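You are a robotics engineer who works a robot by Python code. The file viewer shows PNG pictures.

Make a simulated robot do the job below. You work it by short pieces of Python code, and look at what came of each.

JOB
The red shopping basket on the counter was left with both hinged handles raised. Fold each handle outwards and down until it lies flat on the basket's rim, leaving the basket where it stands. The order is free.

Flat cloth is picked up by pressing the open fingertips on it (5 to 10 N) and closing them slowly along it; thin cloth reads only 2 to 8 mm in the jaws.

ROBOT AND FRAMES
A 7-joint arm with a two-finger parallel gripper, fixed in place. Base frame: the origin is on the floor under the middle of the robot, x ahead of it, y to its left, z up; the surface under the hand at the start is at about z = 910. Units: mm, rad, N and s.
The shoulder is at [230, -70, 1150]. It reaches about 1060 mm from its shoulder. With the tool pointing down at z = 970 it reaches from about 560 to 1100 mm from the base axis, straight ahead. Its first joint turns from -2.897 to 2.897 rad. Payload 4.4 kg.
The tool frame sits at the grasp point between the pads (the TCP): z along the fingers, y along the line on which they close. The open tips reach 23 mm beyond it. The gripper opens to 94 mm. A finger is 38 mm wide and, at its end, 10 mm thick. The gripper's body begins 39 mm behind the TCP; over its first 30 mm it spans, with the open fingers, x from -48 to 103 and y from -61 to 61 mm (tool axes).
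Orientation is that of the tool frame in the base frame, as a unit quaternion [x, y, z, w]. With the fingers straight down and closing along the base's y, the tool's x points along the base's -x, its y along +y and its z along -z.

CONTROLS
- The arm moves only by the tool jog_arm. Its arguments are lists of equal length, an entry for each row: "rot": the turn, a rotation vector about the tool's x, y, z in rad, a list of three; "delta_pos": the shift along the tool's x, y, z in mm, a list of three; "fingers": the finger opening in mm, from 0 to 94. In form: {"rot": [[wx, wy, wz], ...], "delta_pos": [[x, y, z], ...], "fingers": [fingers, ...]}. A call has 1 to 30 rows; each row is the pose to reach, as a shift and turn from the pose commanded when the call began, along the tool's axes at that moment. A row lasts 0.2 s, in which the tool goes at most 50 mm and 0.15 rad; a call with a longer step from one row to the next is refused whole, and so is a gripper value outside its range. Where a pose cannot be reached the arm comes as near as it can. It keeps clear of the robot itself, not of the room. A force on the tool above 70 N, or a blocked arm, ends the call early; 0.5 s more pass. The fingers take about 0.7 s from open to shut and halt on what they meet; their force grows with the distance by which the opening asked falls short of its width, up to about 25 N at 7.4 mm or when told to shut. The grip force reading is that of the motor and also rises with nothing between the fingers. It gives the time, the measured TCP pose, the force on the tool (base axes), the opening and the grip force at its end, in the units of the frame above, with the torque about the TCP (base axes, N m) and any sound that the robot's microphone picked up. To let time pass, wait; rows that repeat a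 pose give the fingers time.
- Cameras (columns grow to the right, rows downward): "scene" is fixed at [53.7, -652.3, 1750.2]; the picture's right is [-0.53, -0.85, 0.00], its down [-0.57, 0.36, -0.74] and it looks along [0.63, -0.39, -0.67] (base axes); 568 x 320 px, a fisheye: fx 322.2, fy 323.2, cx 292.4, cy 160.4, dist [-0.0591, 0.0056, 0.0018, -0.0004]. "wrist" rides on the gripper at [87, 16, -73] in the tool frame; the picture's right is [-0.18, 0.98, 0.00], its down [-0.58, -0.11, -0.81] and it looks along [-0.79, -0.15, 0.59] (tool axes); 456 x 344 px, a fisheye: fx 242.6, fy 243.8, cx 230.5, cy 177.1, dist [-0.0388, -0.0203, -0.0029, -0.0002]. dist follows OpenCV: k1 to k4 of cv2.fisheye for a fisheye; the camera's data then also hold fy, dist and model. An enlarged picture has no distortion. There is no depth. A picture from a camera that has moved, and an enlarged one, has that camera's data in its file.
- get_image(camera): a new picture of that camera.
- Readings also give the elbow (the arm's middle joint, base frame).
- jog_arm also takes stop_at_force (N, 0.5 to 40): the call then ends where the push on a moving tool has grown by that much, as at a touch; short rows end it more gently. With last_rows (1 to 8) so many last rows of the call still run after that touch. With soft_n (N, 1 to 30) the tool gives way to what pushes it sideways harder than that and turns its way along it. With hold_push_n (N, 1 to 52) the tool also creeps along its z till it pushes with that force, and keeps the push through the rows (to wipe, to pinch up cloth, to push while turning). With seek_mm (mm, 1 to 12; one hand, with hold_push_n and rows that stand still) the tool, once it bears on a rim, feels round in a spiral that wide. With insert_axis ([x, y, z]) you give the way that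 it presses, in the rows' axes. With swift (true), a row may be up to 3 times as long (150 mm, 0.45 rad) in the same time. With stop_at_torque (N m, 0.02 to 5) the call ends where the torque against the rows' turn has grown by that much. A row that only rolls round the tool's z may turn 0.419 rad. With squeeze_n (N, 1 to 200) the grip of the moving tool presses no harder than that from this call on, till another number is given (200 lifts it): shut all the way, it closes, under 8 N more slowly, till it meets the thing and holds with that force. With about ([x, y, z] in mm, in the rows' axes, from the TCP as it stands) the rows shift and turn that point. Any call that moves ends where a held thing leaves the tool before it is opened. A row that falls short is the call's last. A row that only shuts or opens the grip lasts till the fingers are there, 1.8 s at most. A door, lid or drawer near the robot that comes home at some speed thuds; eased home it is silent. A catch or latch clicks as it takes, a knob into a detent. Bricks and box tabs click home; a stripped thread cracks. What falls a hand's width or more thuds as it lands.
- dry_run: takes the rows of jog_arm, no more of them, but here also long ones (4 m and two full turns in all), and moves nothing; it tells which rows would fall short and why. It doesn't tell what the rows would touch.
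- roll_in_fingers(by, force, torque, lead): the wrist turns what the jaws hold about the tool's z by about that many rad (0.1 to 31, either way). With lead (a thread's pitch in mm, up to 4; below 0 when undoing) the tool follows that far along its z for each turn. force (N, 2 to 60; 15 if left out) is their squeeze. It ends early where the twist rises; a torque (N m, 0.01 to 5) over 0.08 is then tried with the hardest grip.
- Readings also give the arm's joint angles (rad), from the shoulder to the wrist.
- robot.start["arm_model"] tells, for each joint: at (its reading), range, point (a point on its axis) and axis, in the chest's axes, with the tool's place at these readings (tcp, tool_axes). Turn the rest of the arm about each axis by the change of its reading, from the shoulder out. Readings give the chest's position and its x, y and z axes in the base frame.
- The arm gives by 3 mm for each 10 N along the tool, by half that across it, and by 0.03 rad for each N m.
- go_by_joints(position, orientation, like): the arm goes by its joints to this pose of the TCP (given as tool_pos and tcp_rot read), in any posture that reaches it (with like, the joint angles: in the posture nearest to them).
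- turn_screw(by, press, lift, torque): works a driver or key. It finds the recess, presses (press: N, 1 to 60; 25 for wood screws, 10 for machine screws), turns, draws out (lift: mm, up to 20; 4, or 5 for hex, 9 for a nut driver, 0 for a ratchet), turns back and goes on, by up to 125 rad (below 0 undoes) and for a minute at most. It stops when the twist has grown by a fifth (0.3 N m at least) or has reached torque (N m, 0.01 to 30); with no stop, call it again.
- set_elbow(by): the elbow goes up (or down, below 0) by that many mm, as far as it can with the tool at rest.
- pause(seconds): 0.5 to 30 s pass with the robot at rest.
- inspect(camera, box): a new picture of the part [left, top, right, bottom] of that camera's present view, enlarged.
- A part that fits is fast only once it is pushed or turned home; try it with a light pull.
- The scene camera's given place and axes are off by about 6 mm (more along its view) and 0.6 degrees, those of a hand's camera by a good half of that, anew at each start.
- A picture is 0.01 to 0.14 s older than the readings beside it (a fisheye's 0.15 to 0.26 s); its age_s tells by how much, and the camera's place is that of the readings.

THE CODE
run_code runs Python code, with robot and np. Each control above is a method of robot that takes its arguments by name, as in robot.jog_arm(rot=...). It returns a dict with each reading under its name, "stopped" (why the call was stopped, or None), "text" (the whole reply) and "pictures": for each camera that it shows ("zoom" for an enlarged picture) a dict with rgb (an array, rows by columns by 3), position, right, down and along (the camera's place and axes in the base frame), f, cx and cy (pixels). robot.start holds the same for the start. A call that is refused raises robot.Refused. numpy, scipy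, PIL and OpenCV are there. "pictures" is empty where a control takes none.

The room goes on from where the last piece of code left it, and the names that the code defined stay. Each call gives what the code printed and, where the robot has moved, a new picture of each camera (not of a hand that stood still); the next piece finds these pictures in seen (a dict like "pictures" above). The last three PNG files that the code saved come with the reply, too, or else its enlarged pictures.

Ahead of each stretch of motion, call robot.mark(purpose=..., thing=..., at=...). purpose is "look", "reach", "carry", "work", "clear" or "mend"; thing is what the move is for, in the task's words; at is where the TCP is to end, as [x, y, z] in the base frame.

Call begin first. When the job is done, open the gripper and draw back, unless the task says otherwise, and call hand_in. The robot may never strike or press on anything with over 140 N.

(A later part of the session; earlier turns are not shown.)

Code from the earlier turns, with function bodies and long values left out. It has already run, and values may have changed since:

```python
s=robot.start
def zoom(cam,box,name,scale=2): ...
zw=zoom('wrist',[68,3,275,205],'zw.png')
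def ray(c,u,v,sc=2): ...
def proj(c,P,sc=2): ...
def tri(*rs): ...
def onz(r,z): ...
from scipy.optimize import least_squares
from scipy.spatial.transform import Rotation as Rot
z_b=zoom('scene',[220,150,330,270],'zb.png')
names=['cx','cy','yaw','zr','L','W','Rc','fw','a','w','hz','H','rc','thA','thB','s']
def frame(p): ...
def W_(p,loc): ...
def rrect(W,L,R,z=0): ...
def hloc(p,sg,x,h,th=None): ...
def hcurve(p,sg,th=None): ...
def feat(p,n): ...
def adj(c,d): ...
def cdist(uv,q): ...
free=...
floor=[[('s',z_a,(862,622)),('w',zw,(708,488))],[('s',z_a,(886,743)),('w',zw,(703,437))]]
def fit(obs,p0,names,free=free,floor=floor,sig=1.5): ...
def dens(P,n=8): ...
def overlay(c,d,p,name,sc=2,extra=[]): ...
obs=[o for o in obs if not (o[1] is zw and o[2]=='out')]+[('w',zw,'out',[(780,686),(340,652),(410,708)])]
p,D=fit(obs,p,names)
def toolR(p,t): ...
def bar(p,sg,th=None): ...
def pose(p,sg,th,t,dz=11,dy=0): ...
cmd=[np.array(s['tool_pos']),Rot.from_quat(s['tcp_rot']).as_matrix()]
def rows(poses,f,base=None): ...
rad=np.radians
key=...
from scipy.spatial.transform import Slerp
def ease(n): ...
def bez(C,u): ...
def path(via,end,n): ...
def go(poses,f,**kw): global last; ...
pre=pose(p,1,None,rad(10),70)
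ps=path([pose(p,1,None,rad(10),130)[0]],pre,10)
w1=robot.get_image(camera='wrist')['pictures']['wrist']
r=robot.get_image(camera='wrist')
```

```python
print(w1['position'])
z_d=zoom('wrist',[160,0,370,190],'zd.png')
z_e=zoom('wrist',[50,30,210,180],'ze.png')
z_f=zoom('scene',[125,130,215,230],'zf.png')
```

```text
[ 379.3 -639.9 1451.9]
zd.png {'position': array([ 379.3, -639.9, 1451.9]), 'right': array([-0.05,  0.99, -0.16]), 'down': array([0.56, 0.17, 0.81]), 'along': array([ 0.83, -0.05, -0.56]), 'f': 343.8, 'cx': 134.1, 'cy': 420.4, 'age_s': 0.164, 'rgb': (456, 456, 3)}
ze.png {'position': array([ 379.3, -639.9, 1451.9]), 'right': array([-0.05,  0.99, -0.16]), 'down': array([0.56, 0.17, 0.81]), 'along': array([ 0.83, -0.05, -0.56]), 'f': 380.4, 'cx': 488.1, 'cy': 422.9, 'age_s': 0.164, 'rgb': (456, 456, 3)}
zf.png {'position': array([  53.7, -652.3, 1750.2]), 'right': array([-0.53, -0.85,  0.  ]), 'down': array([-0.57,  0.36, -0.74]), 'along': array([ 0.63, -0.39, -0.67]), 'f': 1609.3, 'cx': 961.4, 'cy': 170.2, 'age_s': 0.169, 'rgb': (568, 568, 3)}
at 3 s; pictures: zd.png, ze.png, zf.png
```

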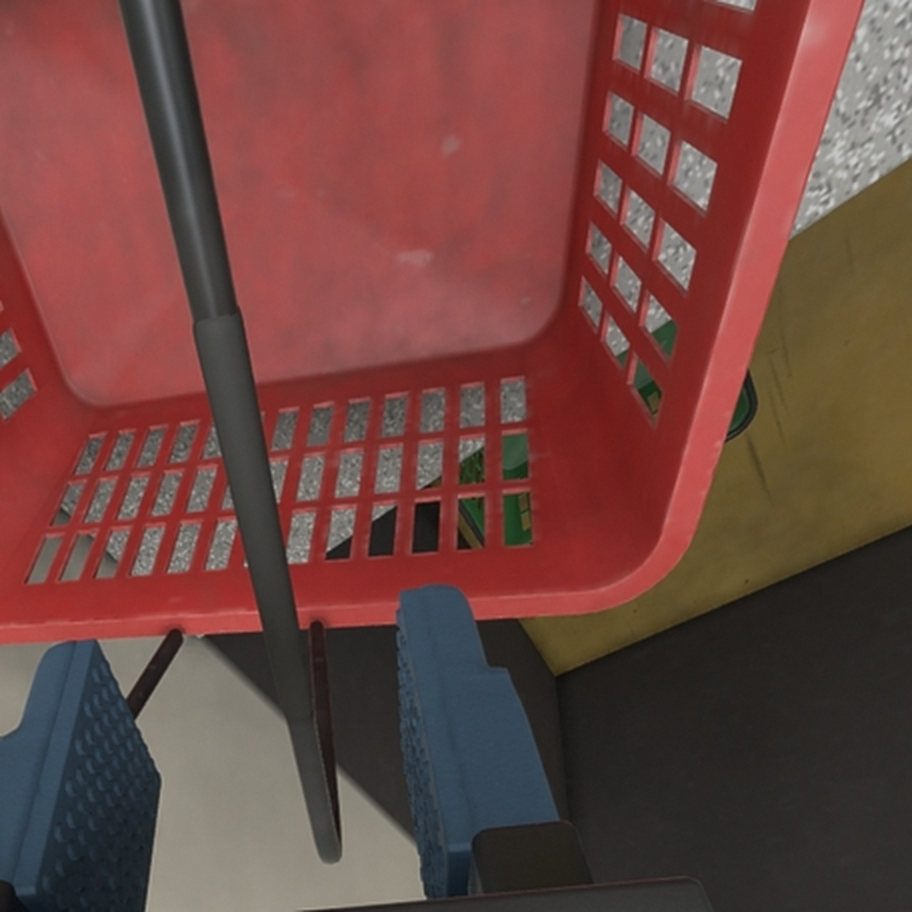

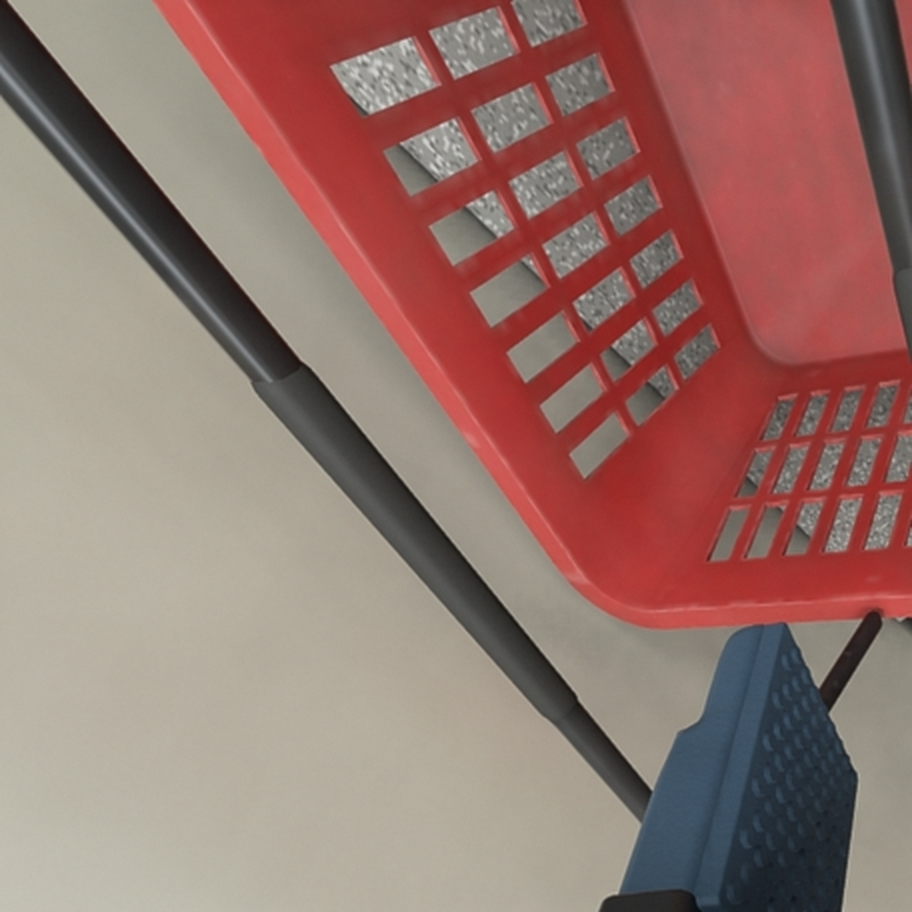

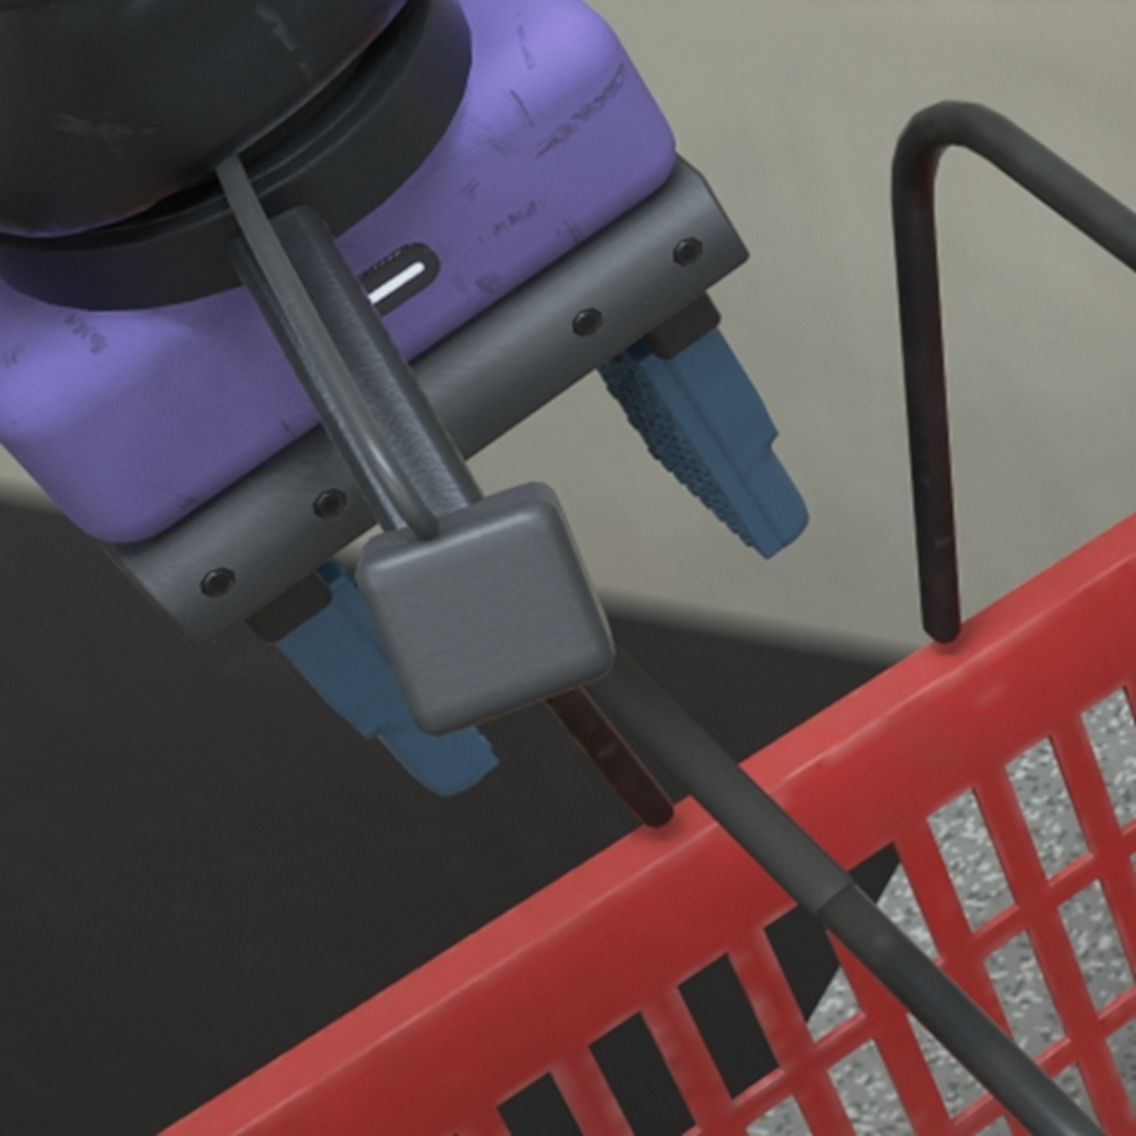

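```python
obs+=[('w',z_d,'Asn',(217,326)),('w',z_d,'Asf',(300,720)),('w',z_d,'Af',(317,628)),('w',z_d,'Bf',(175,636)),
('w',z_d,'A',[(151,10),(183,160),(255,510),(330,852),(321,690)]),
('w',z_d,'out',[(862,10),(790,238),(725,442),(520,619),(400,624),(40,642),(672,568)]),
('w',z_d,'in',[(783,100),(726,300),(683,460),(520,594)]),
('w',z_e,'Bsn',(281,379)),('w',z_e,'Bsf',(564,710)),('w',z_e,'Bf',(872,621)),('w',z_e,'B',[(100,163),(200,282),(620,777),(840,675)]),
('w',z_e,'out',[(154,2),(360,300),(500,492),(660,629),(830,620)]),
('s',z_f,'Bf',(941,625)),('s',z_f,'Af',(656,809)),('s',z_f,'Asn',(834,899))]
free[0].append(('w',z_d,(535,546)));free[1].append(('w',z_d,(525,376)));free[2].append(('w',z_e,(708,561)))
floor[0].append(('w',z_d,(414,258)));floor[1].append(('w',z_d,(450,145)))
p,D=fit(obs,p,names)
overlay(w1,D['w'],p,'o1.png',3)
print(bar(p,1),bar(p,-1))
c=adj(z_d,D['w']);print('sleeve dia',50/2/c['f']*((feat(p,'Asn')[0]-c['position'])@c['along']))
```

```text
cx=492.780±3.127 cy=-726.921±1.683 yaw=0.249±0.003 zr=1138.137±2.765 L=213.710±0.800 W=149.257±0.494 Rc=42.930±0.678 fw=13.762±0.261 a=40.373±0.211 w=143.633±0.441 hz=8.864±0.390 H=164.463±0.849 rc=36.133±1.111 thA=0.174±0.003 thB=0.175±0.004 s=46.720±0.255
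cam [ 1.34  6.13 -6.36 -0.23 -0.    0.15 -1.84 -1.38  1.48 -0.06  0.22 -0.26] rms 1.0446851260217496 max 6.666200737008997
[ 475.81 -660.25 1308.99] [ 509.81 -793.84 1308.94]
sleeve dia 8.878702270632623
at 3 s; pictures: o1.png
```

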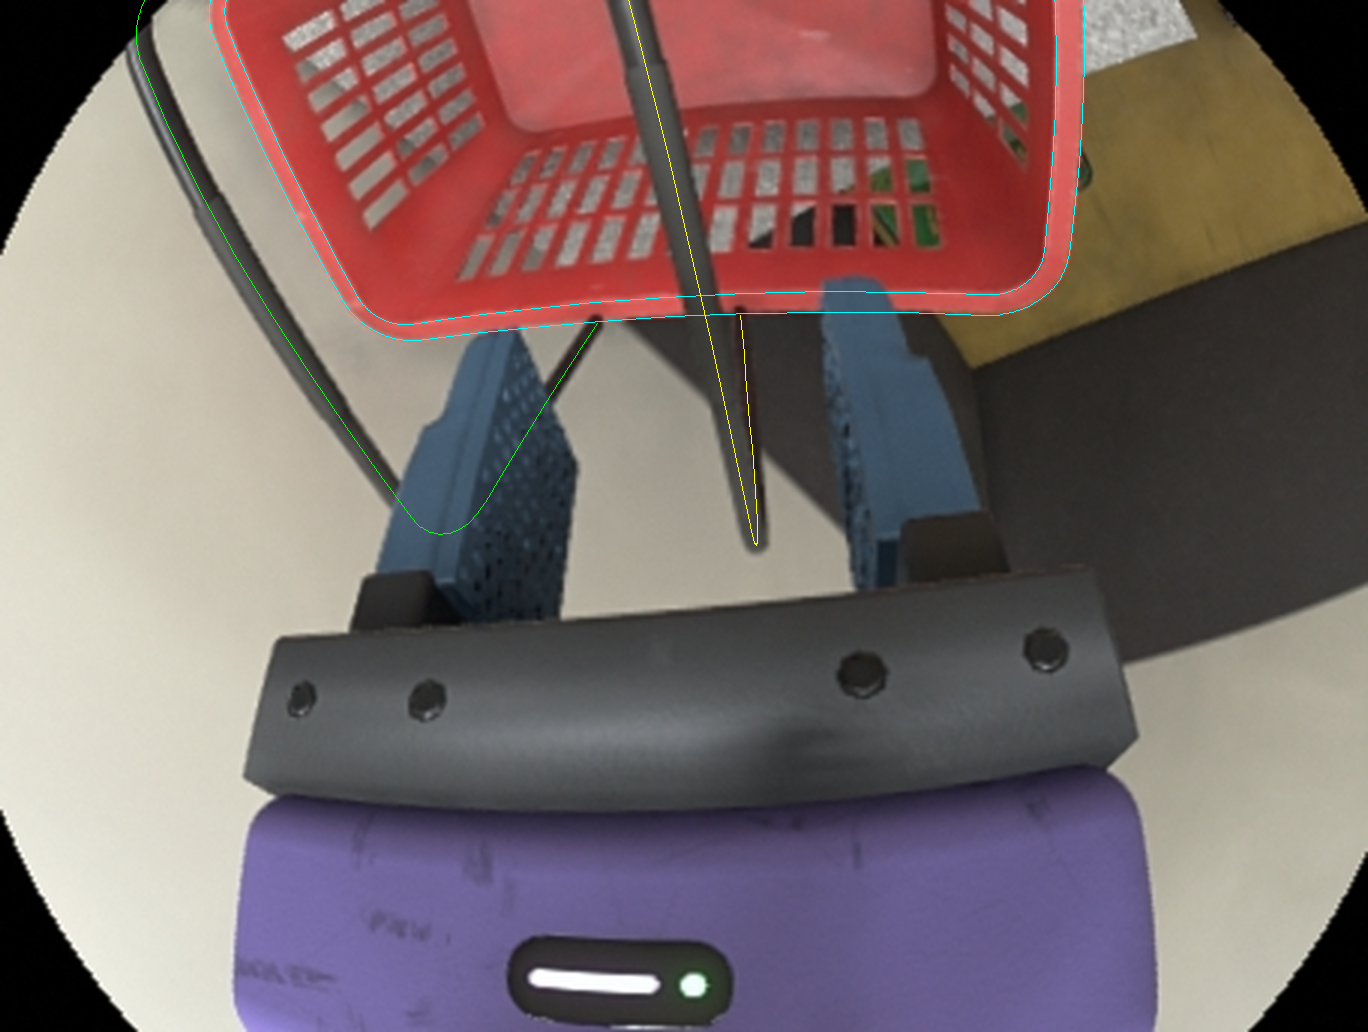

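```python
g=pose(p,1,None,rad(10),8)
robot.mark(purpose='reach',thing='near handle of the red shopping basket',at=g[0].tolist())
ps=path([],g,5)
r=go(ps+[g],[46,42,38,34,30,0],squeeze_n=8)
z_g=zoom('wrist',[150,40,330,220],'zg.png')
overlay(z_g,D['w'],p,'zg.png')
z_h=zoom('scene',[120,130,325,320],'zh.png');overlay(z_h,D['s'],p,'zh.png')
```

```text
t: 6.2
tool_pos: [472.9, -657.7, 1318.5]
tcp_rot: [-0.125, 0.988, -0.087, 0.01]
ft_force: [-0.6, -0.9, 0.2]
ft_torque: [-0.07, 0.04, 0.01]
width: 8.0
gripper_force: 19.4
joint angles: [1.197, 0.344, 0.033, 1.525, -0.045, 1.1, -1.401]
elbow: [302.9, -250.1, 1576.8]
joints allow a turn about the tool's z of: [5.236, -1.745]
chest position: [231.0, -0.9, 1149.3]
chest axes: [[1.0, 0.0, -0.001], [0.0, 1.0, 0.001], [0.001, -0.001, 1.0]]
err [-2.57  1.2   1.63] [ 0.9  1.6 -2.6] stopped None
zg.png {'position': array([ 380.5, -651.8, 1387.7]), 'right': array([-0.06,  0.98, -0.17]), 'down': array([0.56, 0.18, 0.81]), 'along': array([ 0.83, -0.04, -0.56]), 'f': 500.6, 'cx': 200.3, 'cy': 355.4, 'age_s': 0.183, 'rgb': (456, 456, 3)}
zh.png {'position': array([  53.7, -652.3, 1750.2]), 'right': array([-0.53, -0.85,  0.  ]), 'down': array([-0.57,  0.36, -0.74]), 'along': array([ 0.63, -0.39, -0.67]), 'f': 710.7, 'cx': 487.8, 'cy': 96.5, 'age_s': 0.189, 'rgb': (568, 568, 3)}
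at 6 s; pictures: scene, wrist, zg.png, zh.png
```

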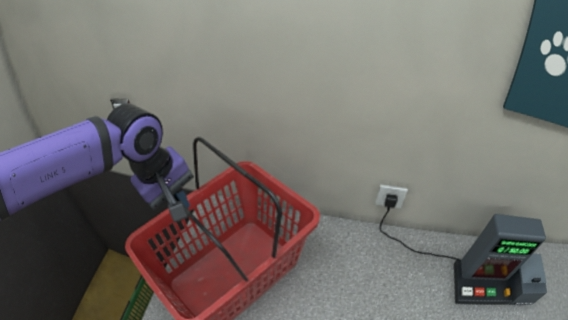

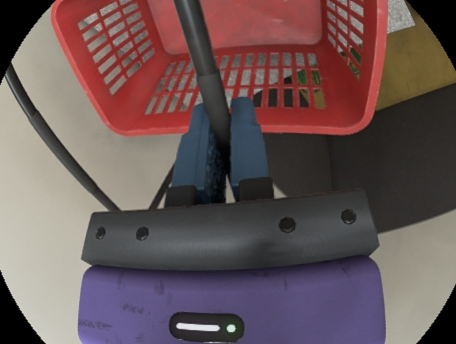

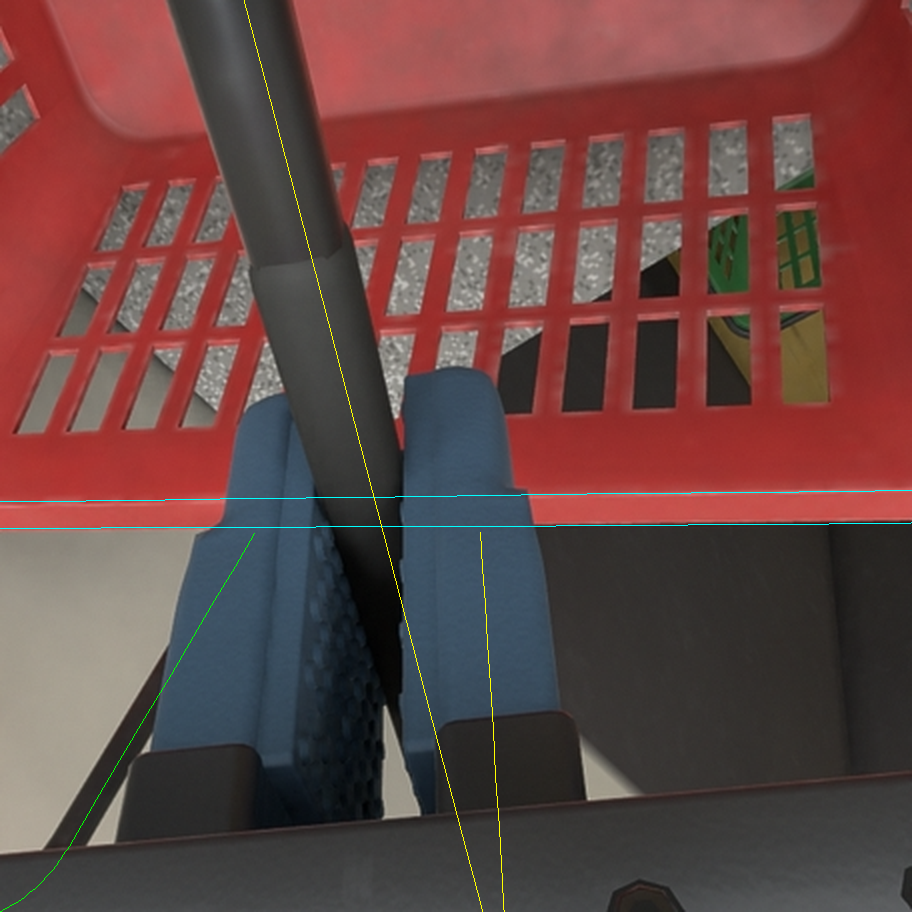

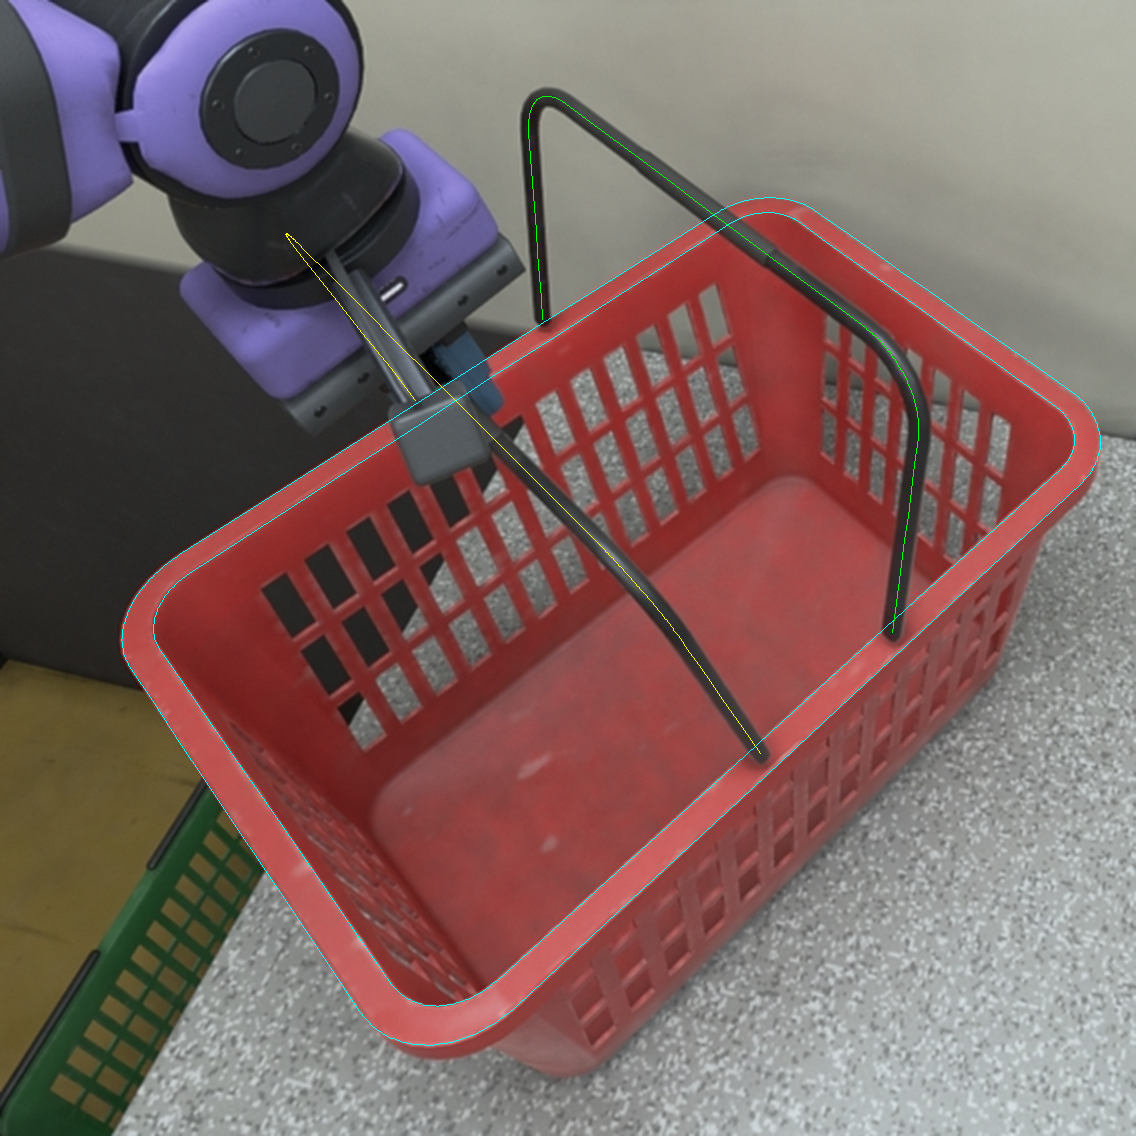

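```python
cmd[0]=cmd[0]+np.array([-1.5,1.3,2.0])
bt=cmd[1].T@(bar(p,1)-cmd[0]);print(bt);bt[1]=0
def hold(sg,th,t,b):
    R=toolR(p,rad(t));return bar(p,sg,rad(th))-R@b,R
robot.mark(purpose='work',thing='near handle of the red shopping basket',at=hold(1,80,42,bt)[0].tolist())
ths=[12,16,22,28,34,40,46,51,54];ts=[12,16,22,27.5,32.5,36.5,39.5,41.3,42]
r=go([hold(1,a,t,bt) for a,t in zip(ths,ts)],0,squeeze_n=6)
def check(thA,thB):
    global z_g,z_h
    q=dict(p);q['thA']=rad(thA);q['thB']=rad(thB)
    z_g=robot.inspect(camera='wrist',box=[130,30,330,220])['pictures']['zoom'];overlay(z_g,D['w'],q,'zg.png')
    z_h=robot.inspect(camera='scene',box=[105,130,325,320])['pictures']['zoom'];overlay(z_h,D['s'],q,'zh.png')
check(54,10)
```

```text
[-1.13 -1.26 10.25]
t: 9.0
tool_pos: [446.7, -552.1, 1250.5]
tcp_rot: [-0.117, 0.926, -0.356, 0.044]
ft_force: [-0.4, 1.6, 0.9]
ft_torque: [0.02, -0.09, -0.02]
width: 8.8
gripper_force: 6.3
joint angles: [0.991, 0.049, -0.112, 2.21, -0.726, 0.213, -0.691]
elbow: [263.2, -126.1, 1614.0]
joints allow a turn about the tool's z of: [5.585, -2.443]
chest position: [231.0, -0.4, 1149.3]
chest axes: [[1.0, 0.0001, -0.0009], [-0.0001, 1.0, 0.0006], [0.0009, -0.0006, 1.0]]
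err [-0.51  0.38 -0.79] [ 0.8  0.4 -2.3] stopped None
at 9 s; pictures: scene, wrist, zg.png, zh.png
```

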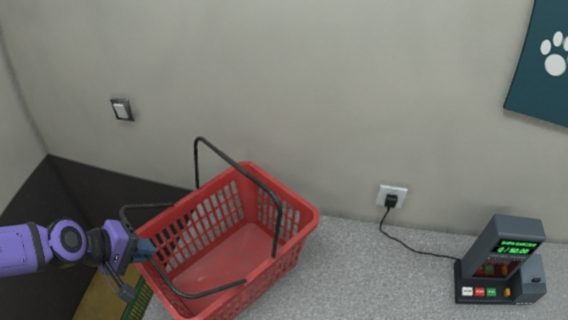

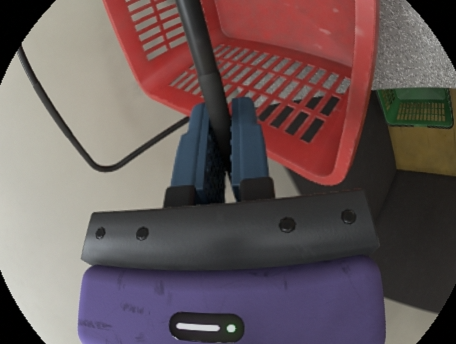

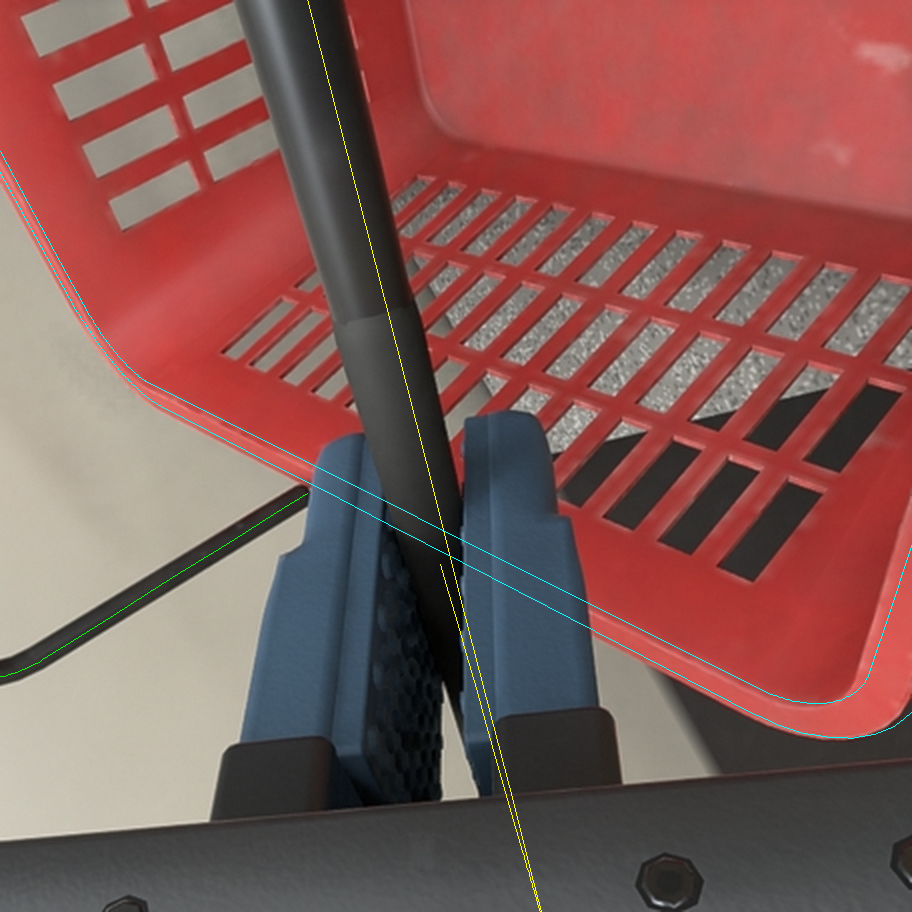

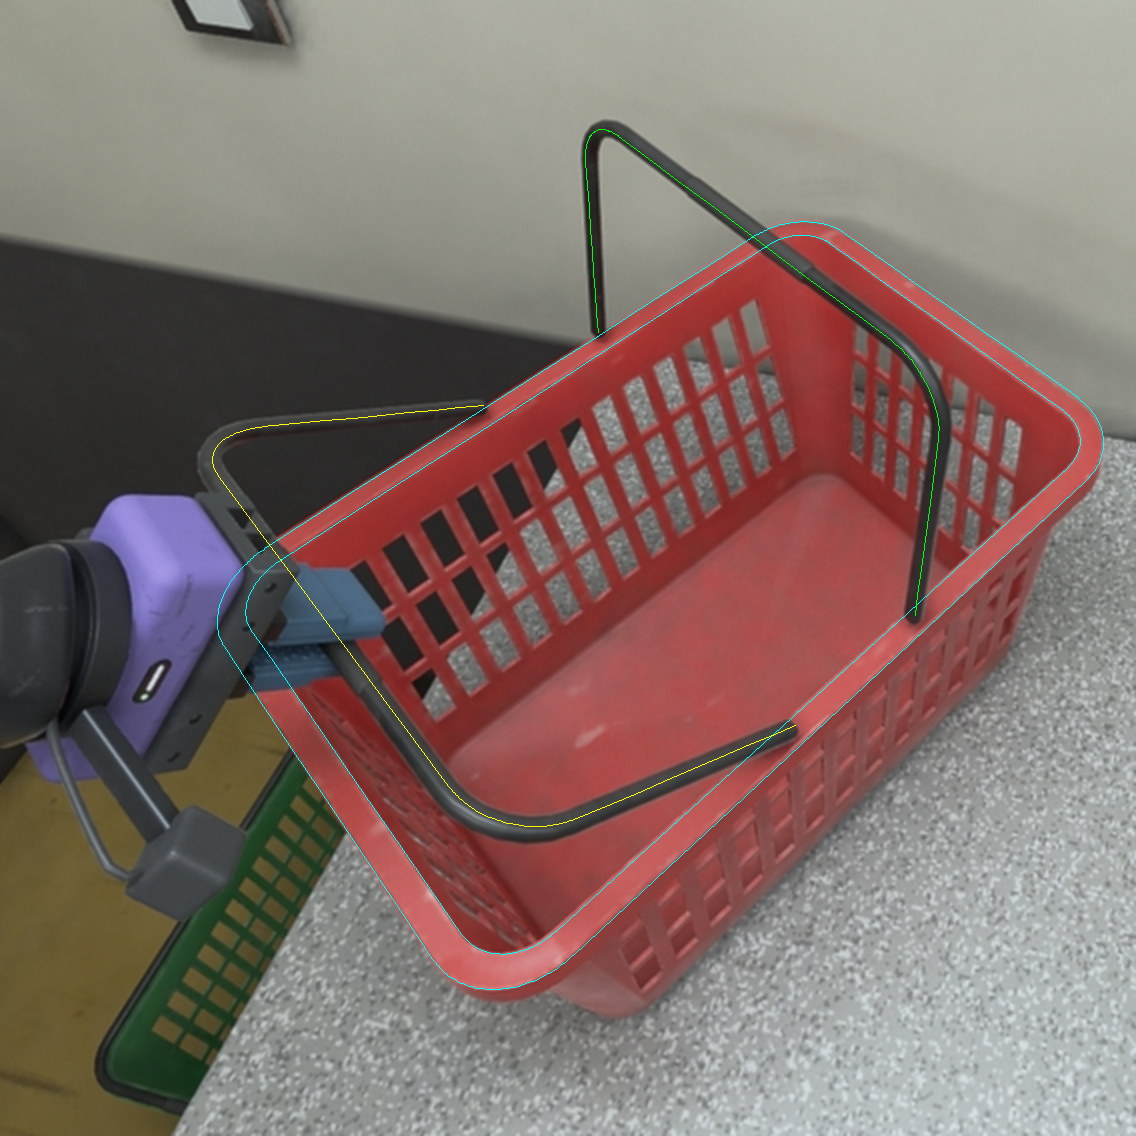

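```python
def shifted(p,d):
    q=dict(p);q['H']+=d;q['hz']-=d*np.cos(rad(10));q['a']-=d*np.sin(rad(10));return q
Q=[(300,421),(400,412),(209,462),(230,434),(400,728),(450,797),(530,829),(650,790),(750,748)]
def rs(x):
    q=shifted(p,x[0]);q['thA']=x[1];return cdist(proj(adj(z_h,D['s']),feat(q,'A')),Q)
o=least_squares(rs,[0,rad(54)]);print(o.x[0],np.degrees(o.x[1]),o.fun)
p_fit=dict(p);p=shifted(p,float(np.clip(o.x[0],1,3.5)))
ths=[57,62,68,74,79,81.5];ts=[41.3,40,38.7,37.4,36.4,36]
robot.mark(purpose='work',thing='near handle of the red shopping basket',at=hold(1,81.5,36,bt)[0].tolist())
r=go([hold(1,a,t,bt) for a,t in zip(ths,ts)],0)
check(81.5,10)
```

```text
2.992620363409045 53.54484586923152 [4.1  3.8  1.11 2.43 0.98 2.7  0.21 0.45 0.77]
t: 10.5
tool_pos: [439.3, -522.6, 1174.6]
tcp_rot: [-0.119, 0.944, -0.307, 0.038]
ft_force: [1.3, 1.1, 0.8]
ft_torque: [0.02, -0.05, -0.02]
width: 10.2
gripper_force: 8.1
joint angles: [0.916, 0.12, -0.187, 2.321, -0.911, 0.138, -0.471]
elbow: [281.3, -152.9, 1605.8]
joints allow a turn about the tool's z of: [5.585, -2.793]
chest position: [231.0, -0.6, 1149.3]
chest axes: [[1.0, 0.0, -0.001], [0.0, 1.0, 0.0008], [0.001, -0.0008, 1.0]]
err [-0.22 -0.36 -2.5 ] [ 0.4  0.4 -1.7] stopped None
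at 11 s; pictures: scene, wrist, zg.png, zh.png
```

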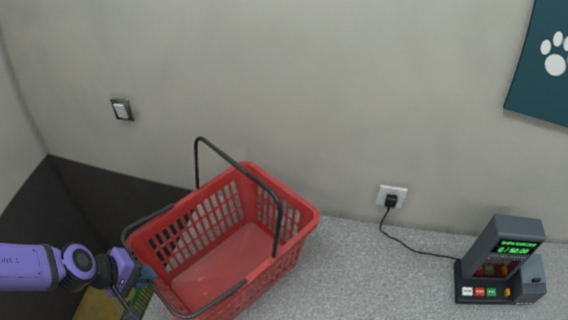

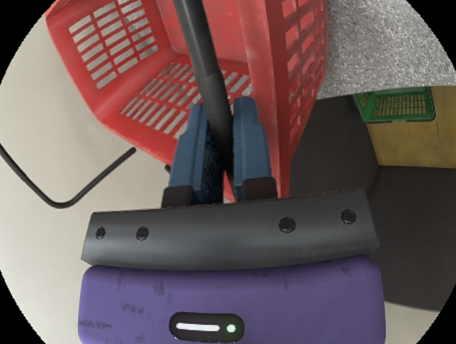

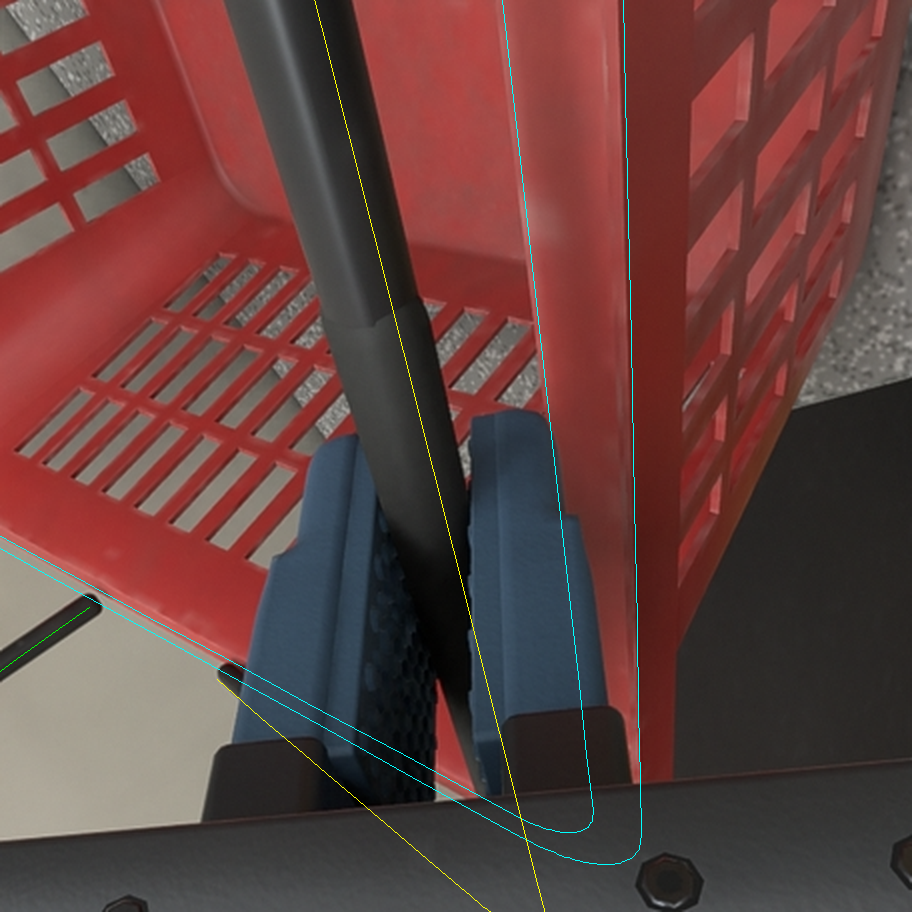

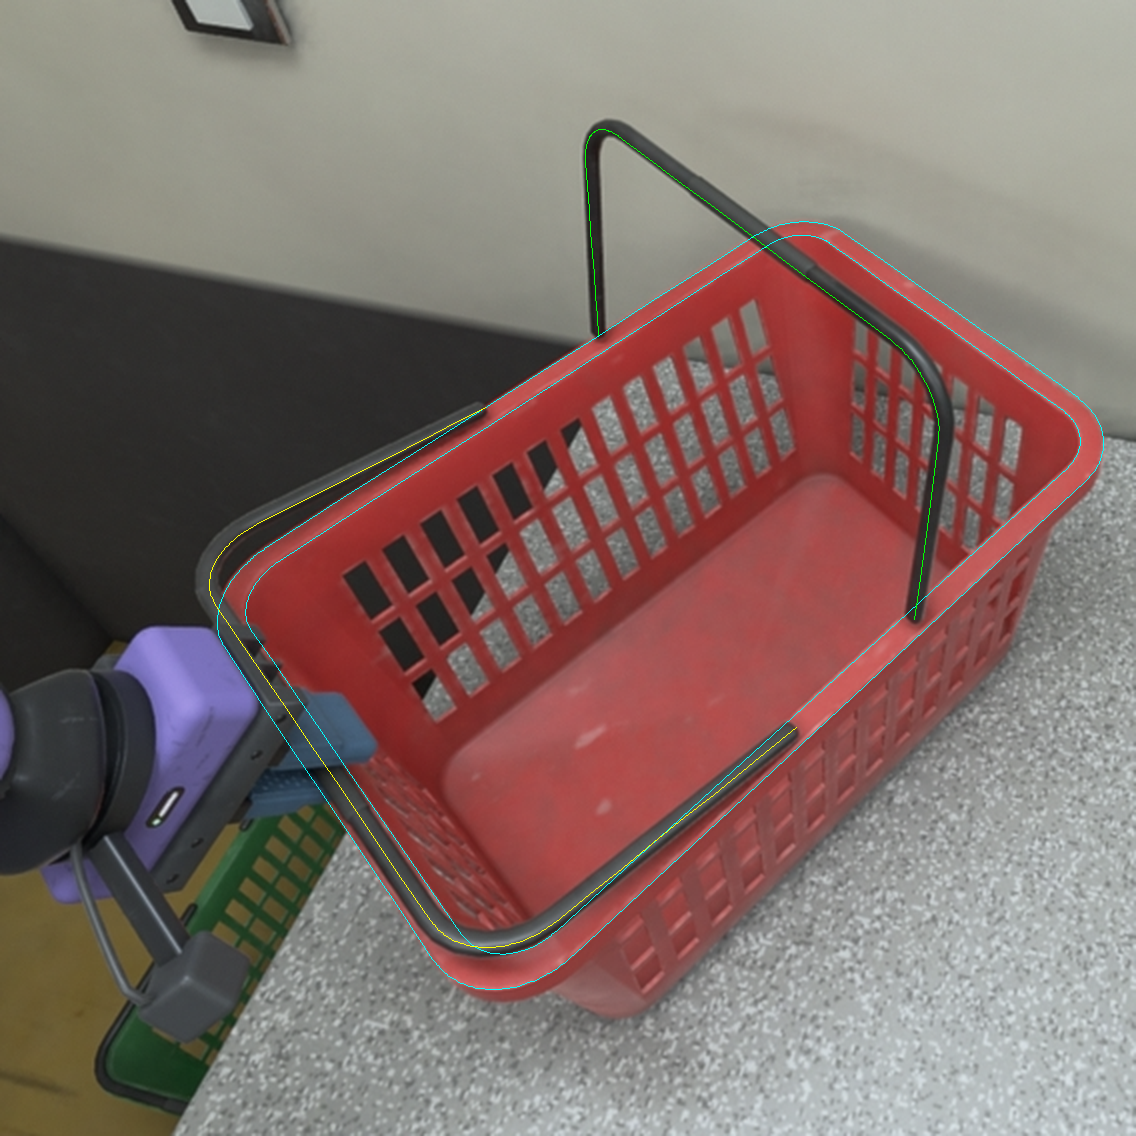

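```python
cmd[0]=cmd[0]+np.array([0,0,-2.0])
bp=np.array([bt[0],-(18-5.3),9.0])
def press(sg,hs,t,b): return [hold(sg,90-np.degrees(h/p['H']),t,b) for h in hs]
ps=press(1,[17,12,8,6,4.5,3,2,1,0,-1,-2,-3],36,bp)
robot.mark(purpose='work',thing='near handle of the red shopping basket',at=ps[-4][0].tolist())
r=go([tuple(cmd)],36)
r=go(ps,36,stop_at_force=3.5)
check(90,10)
Pm=np.array(r['tool_pos']);print('bar if touching',Pm+cmd[1]@bp,bar(p,1,rad(90)))
```

```text
t: 11.1
tool_pos: [439.5, -522.9, 1174.3]
tcp_rot: [-0.119, 0.944, -0.307, 0.038]
ft_force: [0.8, -0.4, -0.8]
mean force: [-0.11, 0.43, -0.22]
ft_torque: [0.01, 0.01, 0.01]
width: 36.4
gripper_force: 0.2
joint angles: [0.92, 0.122, -0.183, 2.321, -0.904, 0.14, -0.478]
elbow: [281.3, -152.9, 1605.8]
joints allow a turn about the tool's z of: [5.585, -2.793]
chest position: [231.0, -0.5, 1149.3]
chest axes: [[1.0, 0.0, -0.001], [0.0, 1.0, 0.0007], [0.001, -0.0007, 1.0]]
err [-0.02 -0.66 -0.8 ] [ 0.4  0.4 -1.7] stopped None
t: 14.4
tool_pos: [435.0, -512.8, 1143.3]
tcp_rot: [-0.118, 0.944, -0.306, 0.039]
ft_force: [0.6, 0.4, 0.3]
ft_torque: [0.01, -0.01, -0.04]
width: 36.1
gripper_force: 0.1
joint angles: [0.7, 0.173, -0.419, 2.377, -1.67, 0.063, 0.307]
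elbow: [309.9, -159.7, 1603.2]
joints allow a turn about the tool's z of: [2.618, -4.538]
chest position: [231.0, -0.6, 1149.3]
chest axes: [[1.0, 0.0, -0.001], [0.0, 1.0, 0.0008], [0.001, -0.0008, 1.0]]
err [-1.72 -1.56  2.43] [-1.2 -1.1  0.9] stopped None
bar if touching [ 439.94 -527.6  1143.48] [ 441.65 -526.02 1144.05]
at 14 s; pictures: scene, wrist, zg.png, zh.png
```

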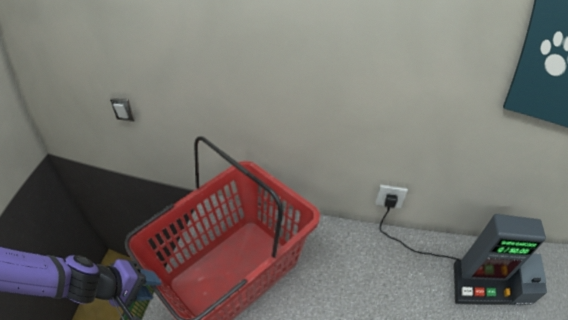

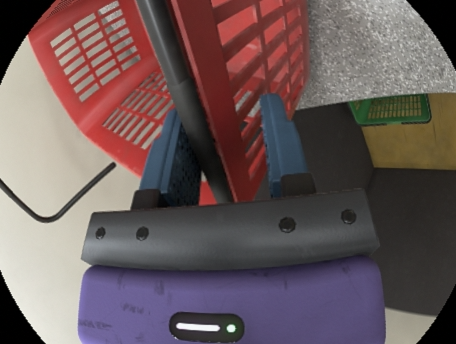

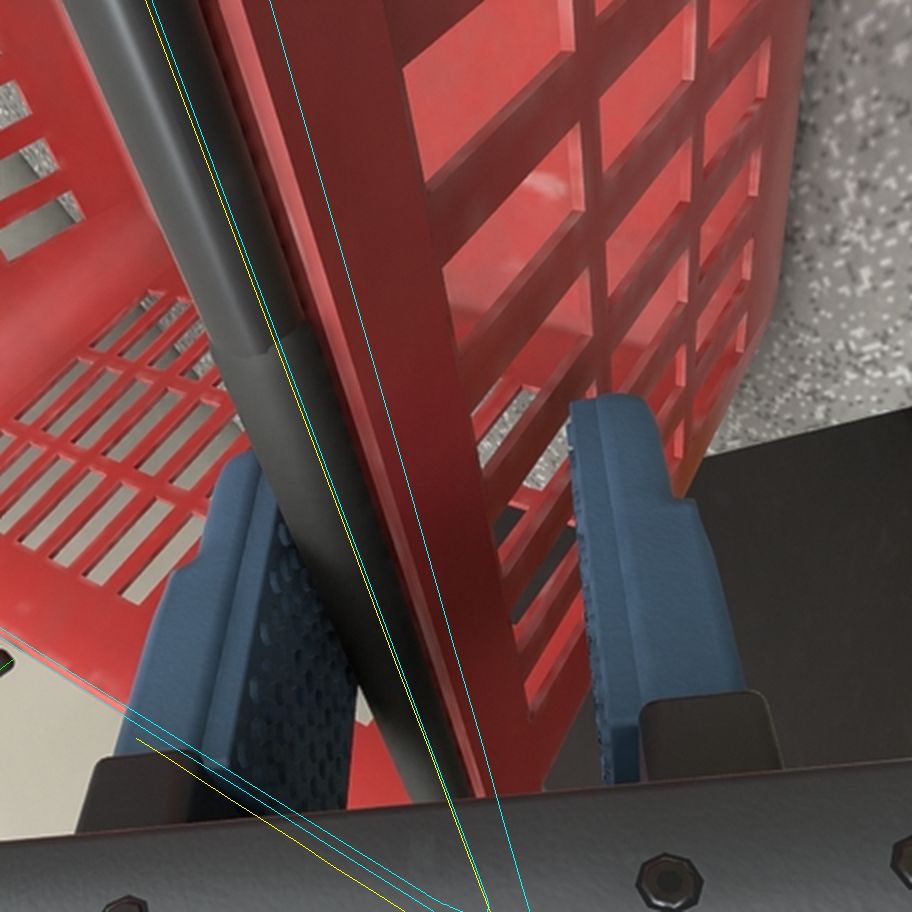

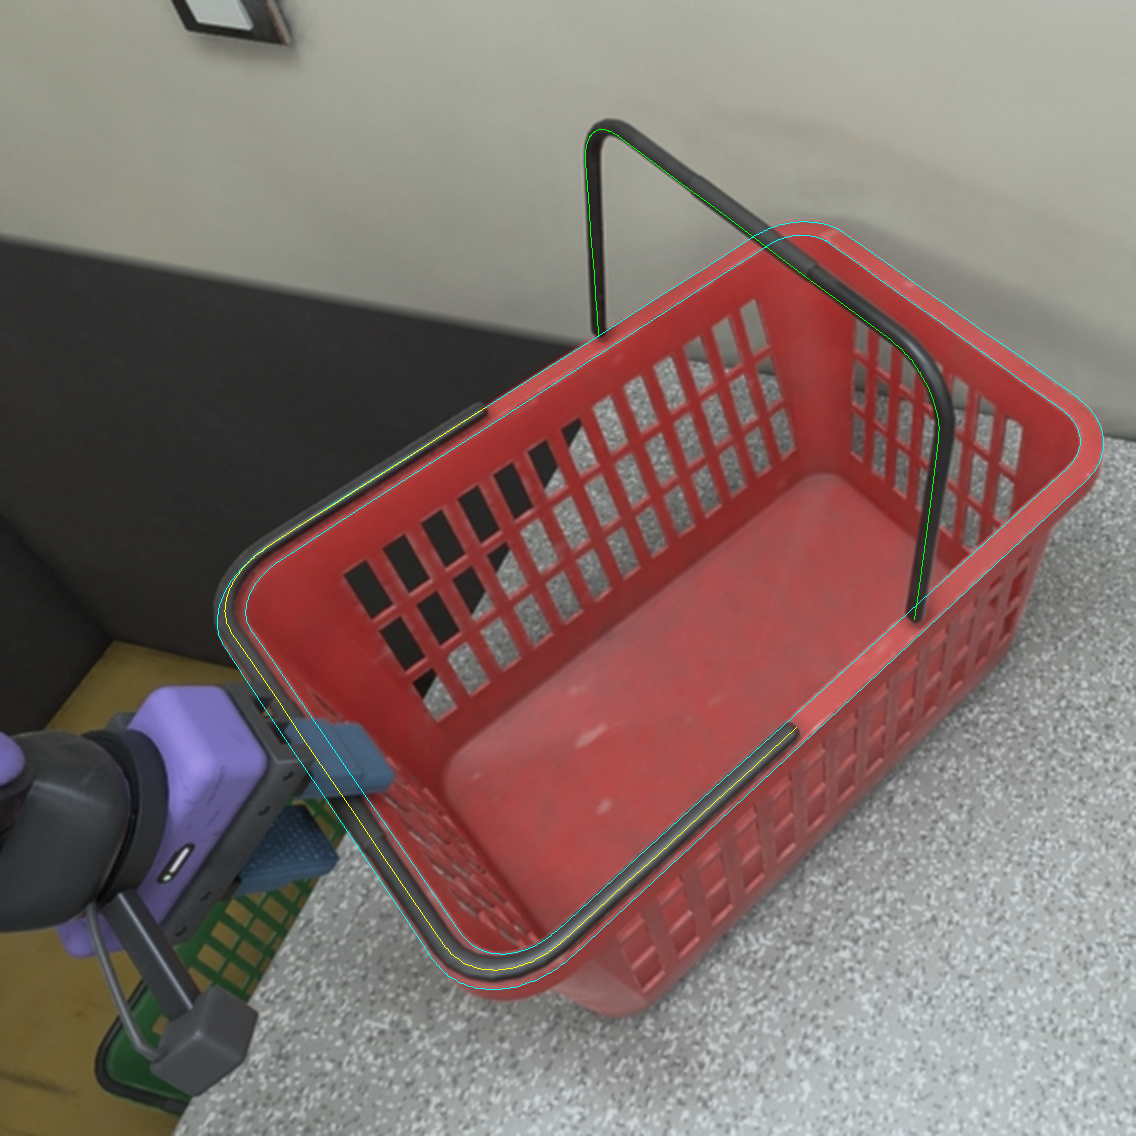

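```python
z_i=zoom('wrist',[140,10,230,120],'zi.png')
z_j=zoom('scene',[165,265,255,320],'zj.png')
z_k=zoom('scene',[118,195,185,265],'zk.png')
```

```text
zi.png {'position': array([ 335.9, -480.8, 1193.1]), 'right': array([-0.02,  0.82, -0.58]), 'down': array([0.47, 0.52, 0.72]), 'along': array([ 0.88, -0.26, -0.39]), 'f': 669.6, 'cx': 396.2, 'cy': 615.8, 'age_s': 0.193, 'rgb': (456, 456, 3)}
zj.png {'position': array([  53.7, -652.3, 1750.2]), 'right': array([-0.53, -0.85,  0.  ]), 'down': array([-0.57,  0.36, -0.74]), 'along': array([ 0.63, -0.39, -0.67]), 'f': 1617.5, 'cx': 765.1, 'cy': -468.5, 'age_s': 0.198, 'rgb': (568, 568, 3)}
zk.png {'position': array([  53.7, -652.3, 1750.2]), 'right': array([-0.53, -0.85,  0.  ]), 'down': array([-0.57,  0.36, -0.74]), 'along': array([ 0.63, -0.39, -0.67]), 'f': 1914.7, 'cx': 1238.5, 'cy': -194.4, 'age_s': 0.198, 'rgb': (568, 568, 3)}
at 14 s; pictures: zi.png, zj.png, zk.png
```

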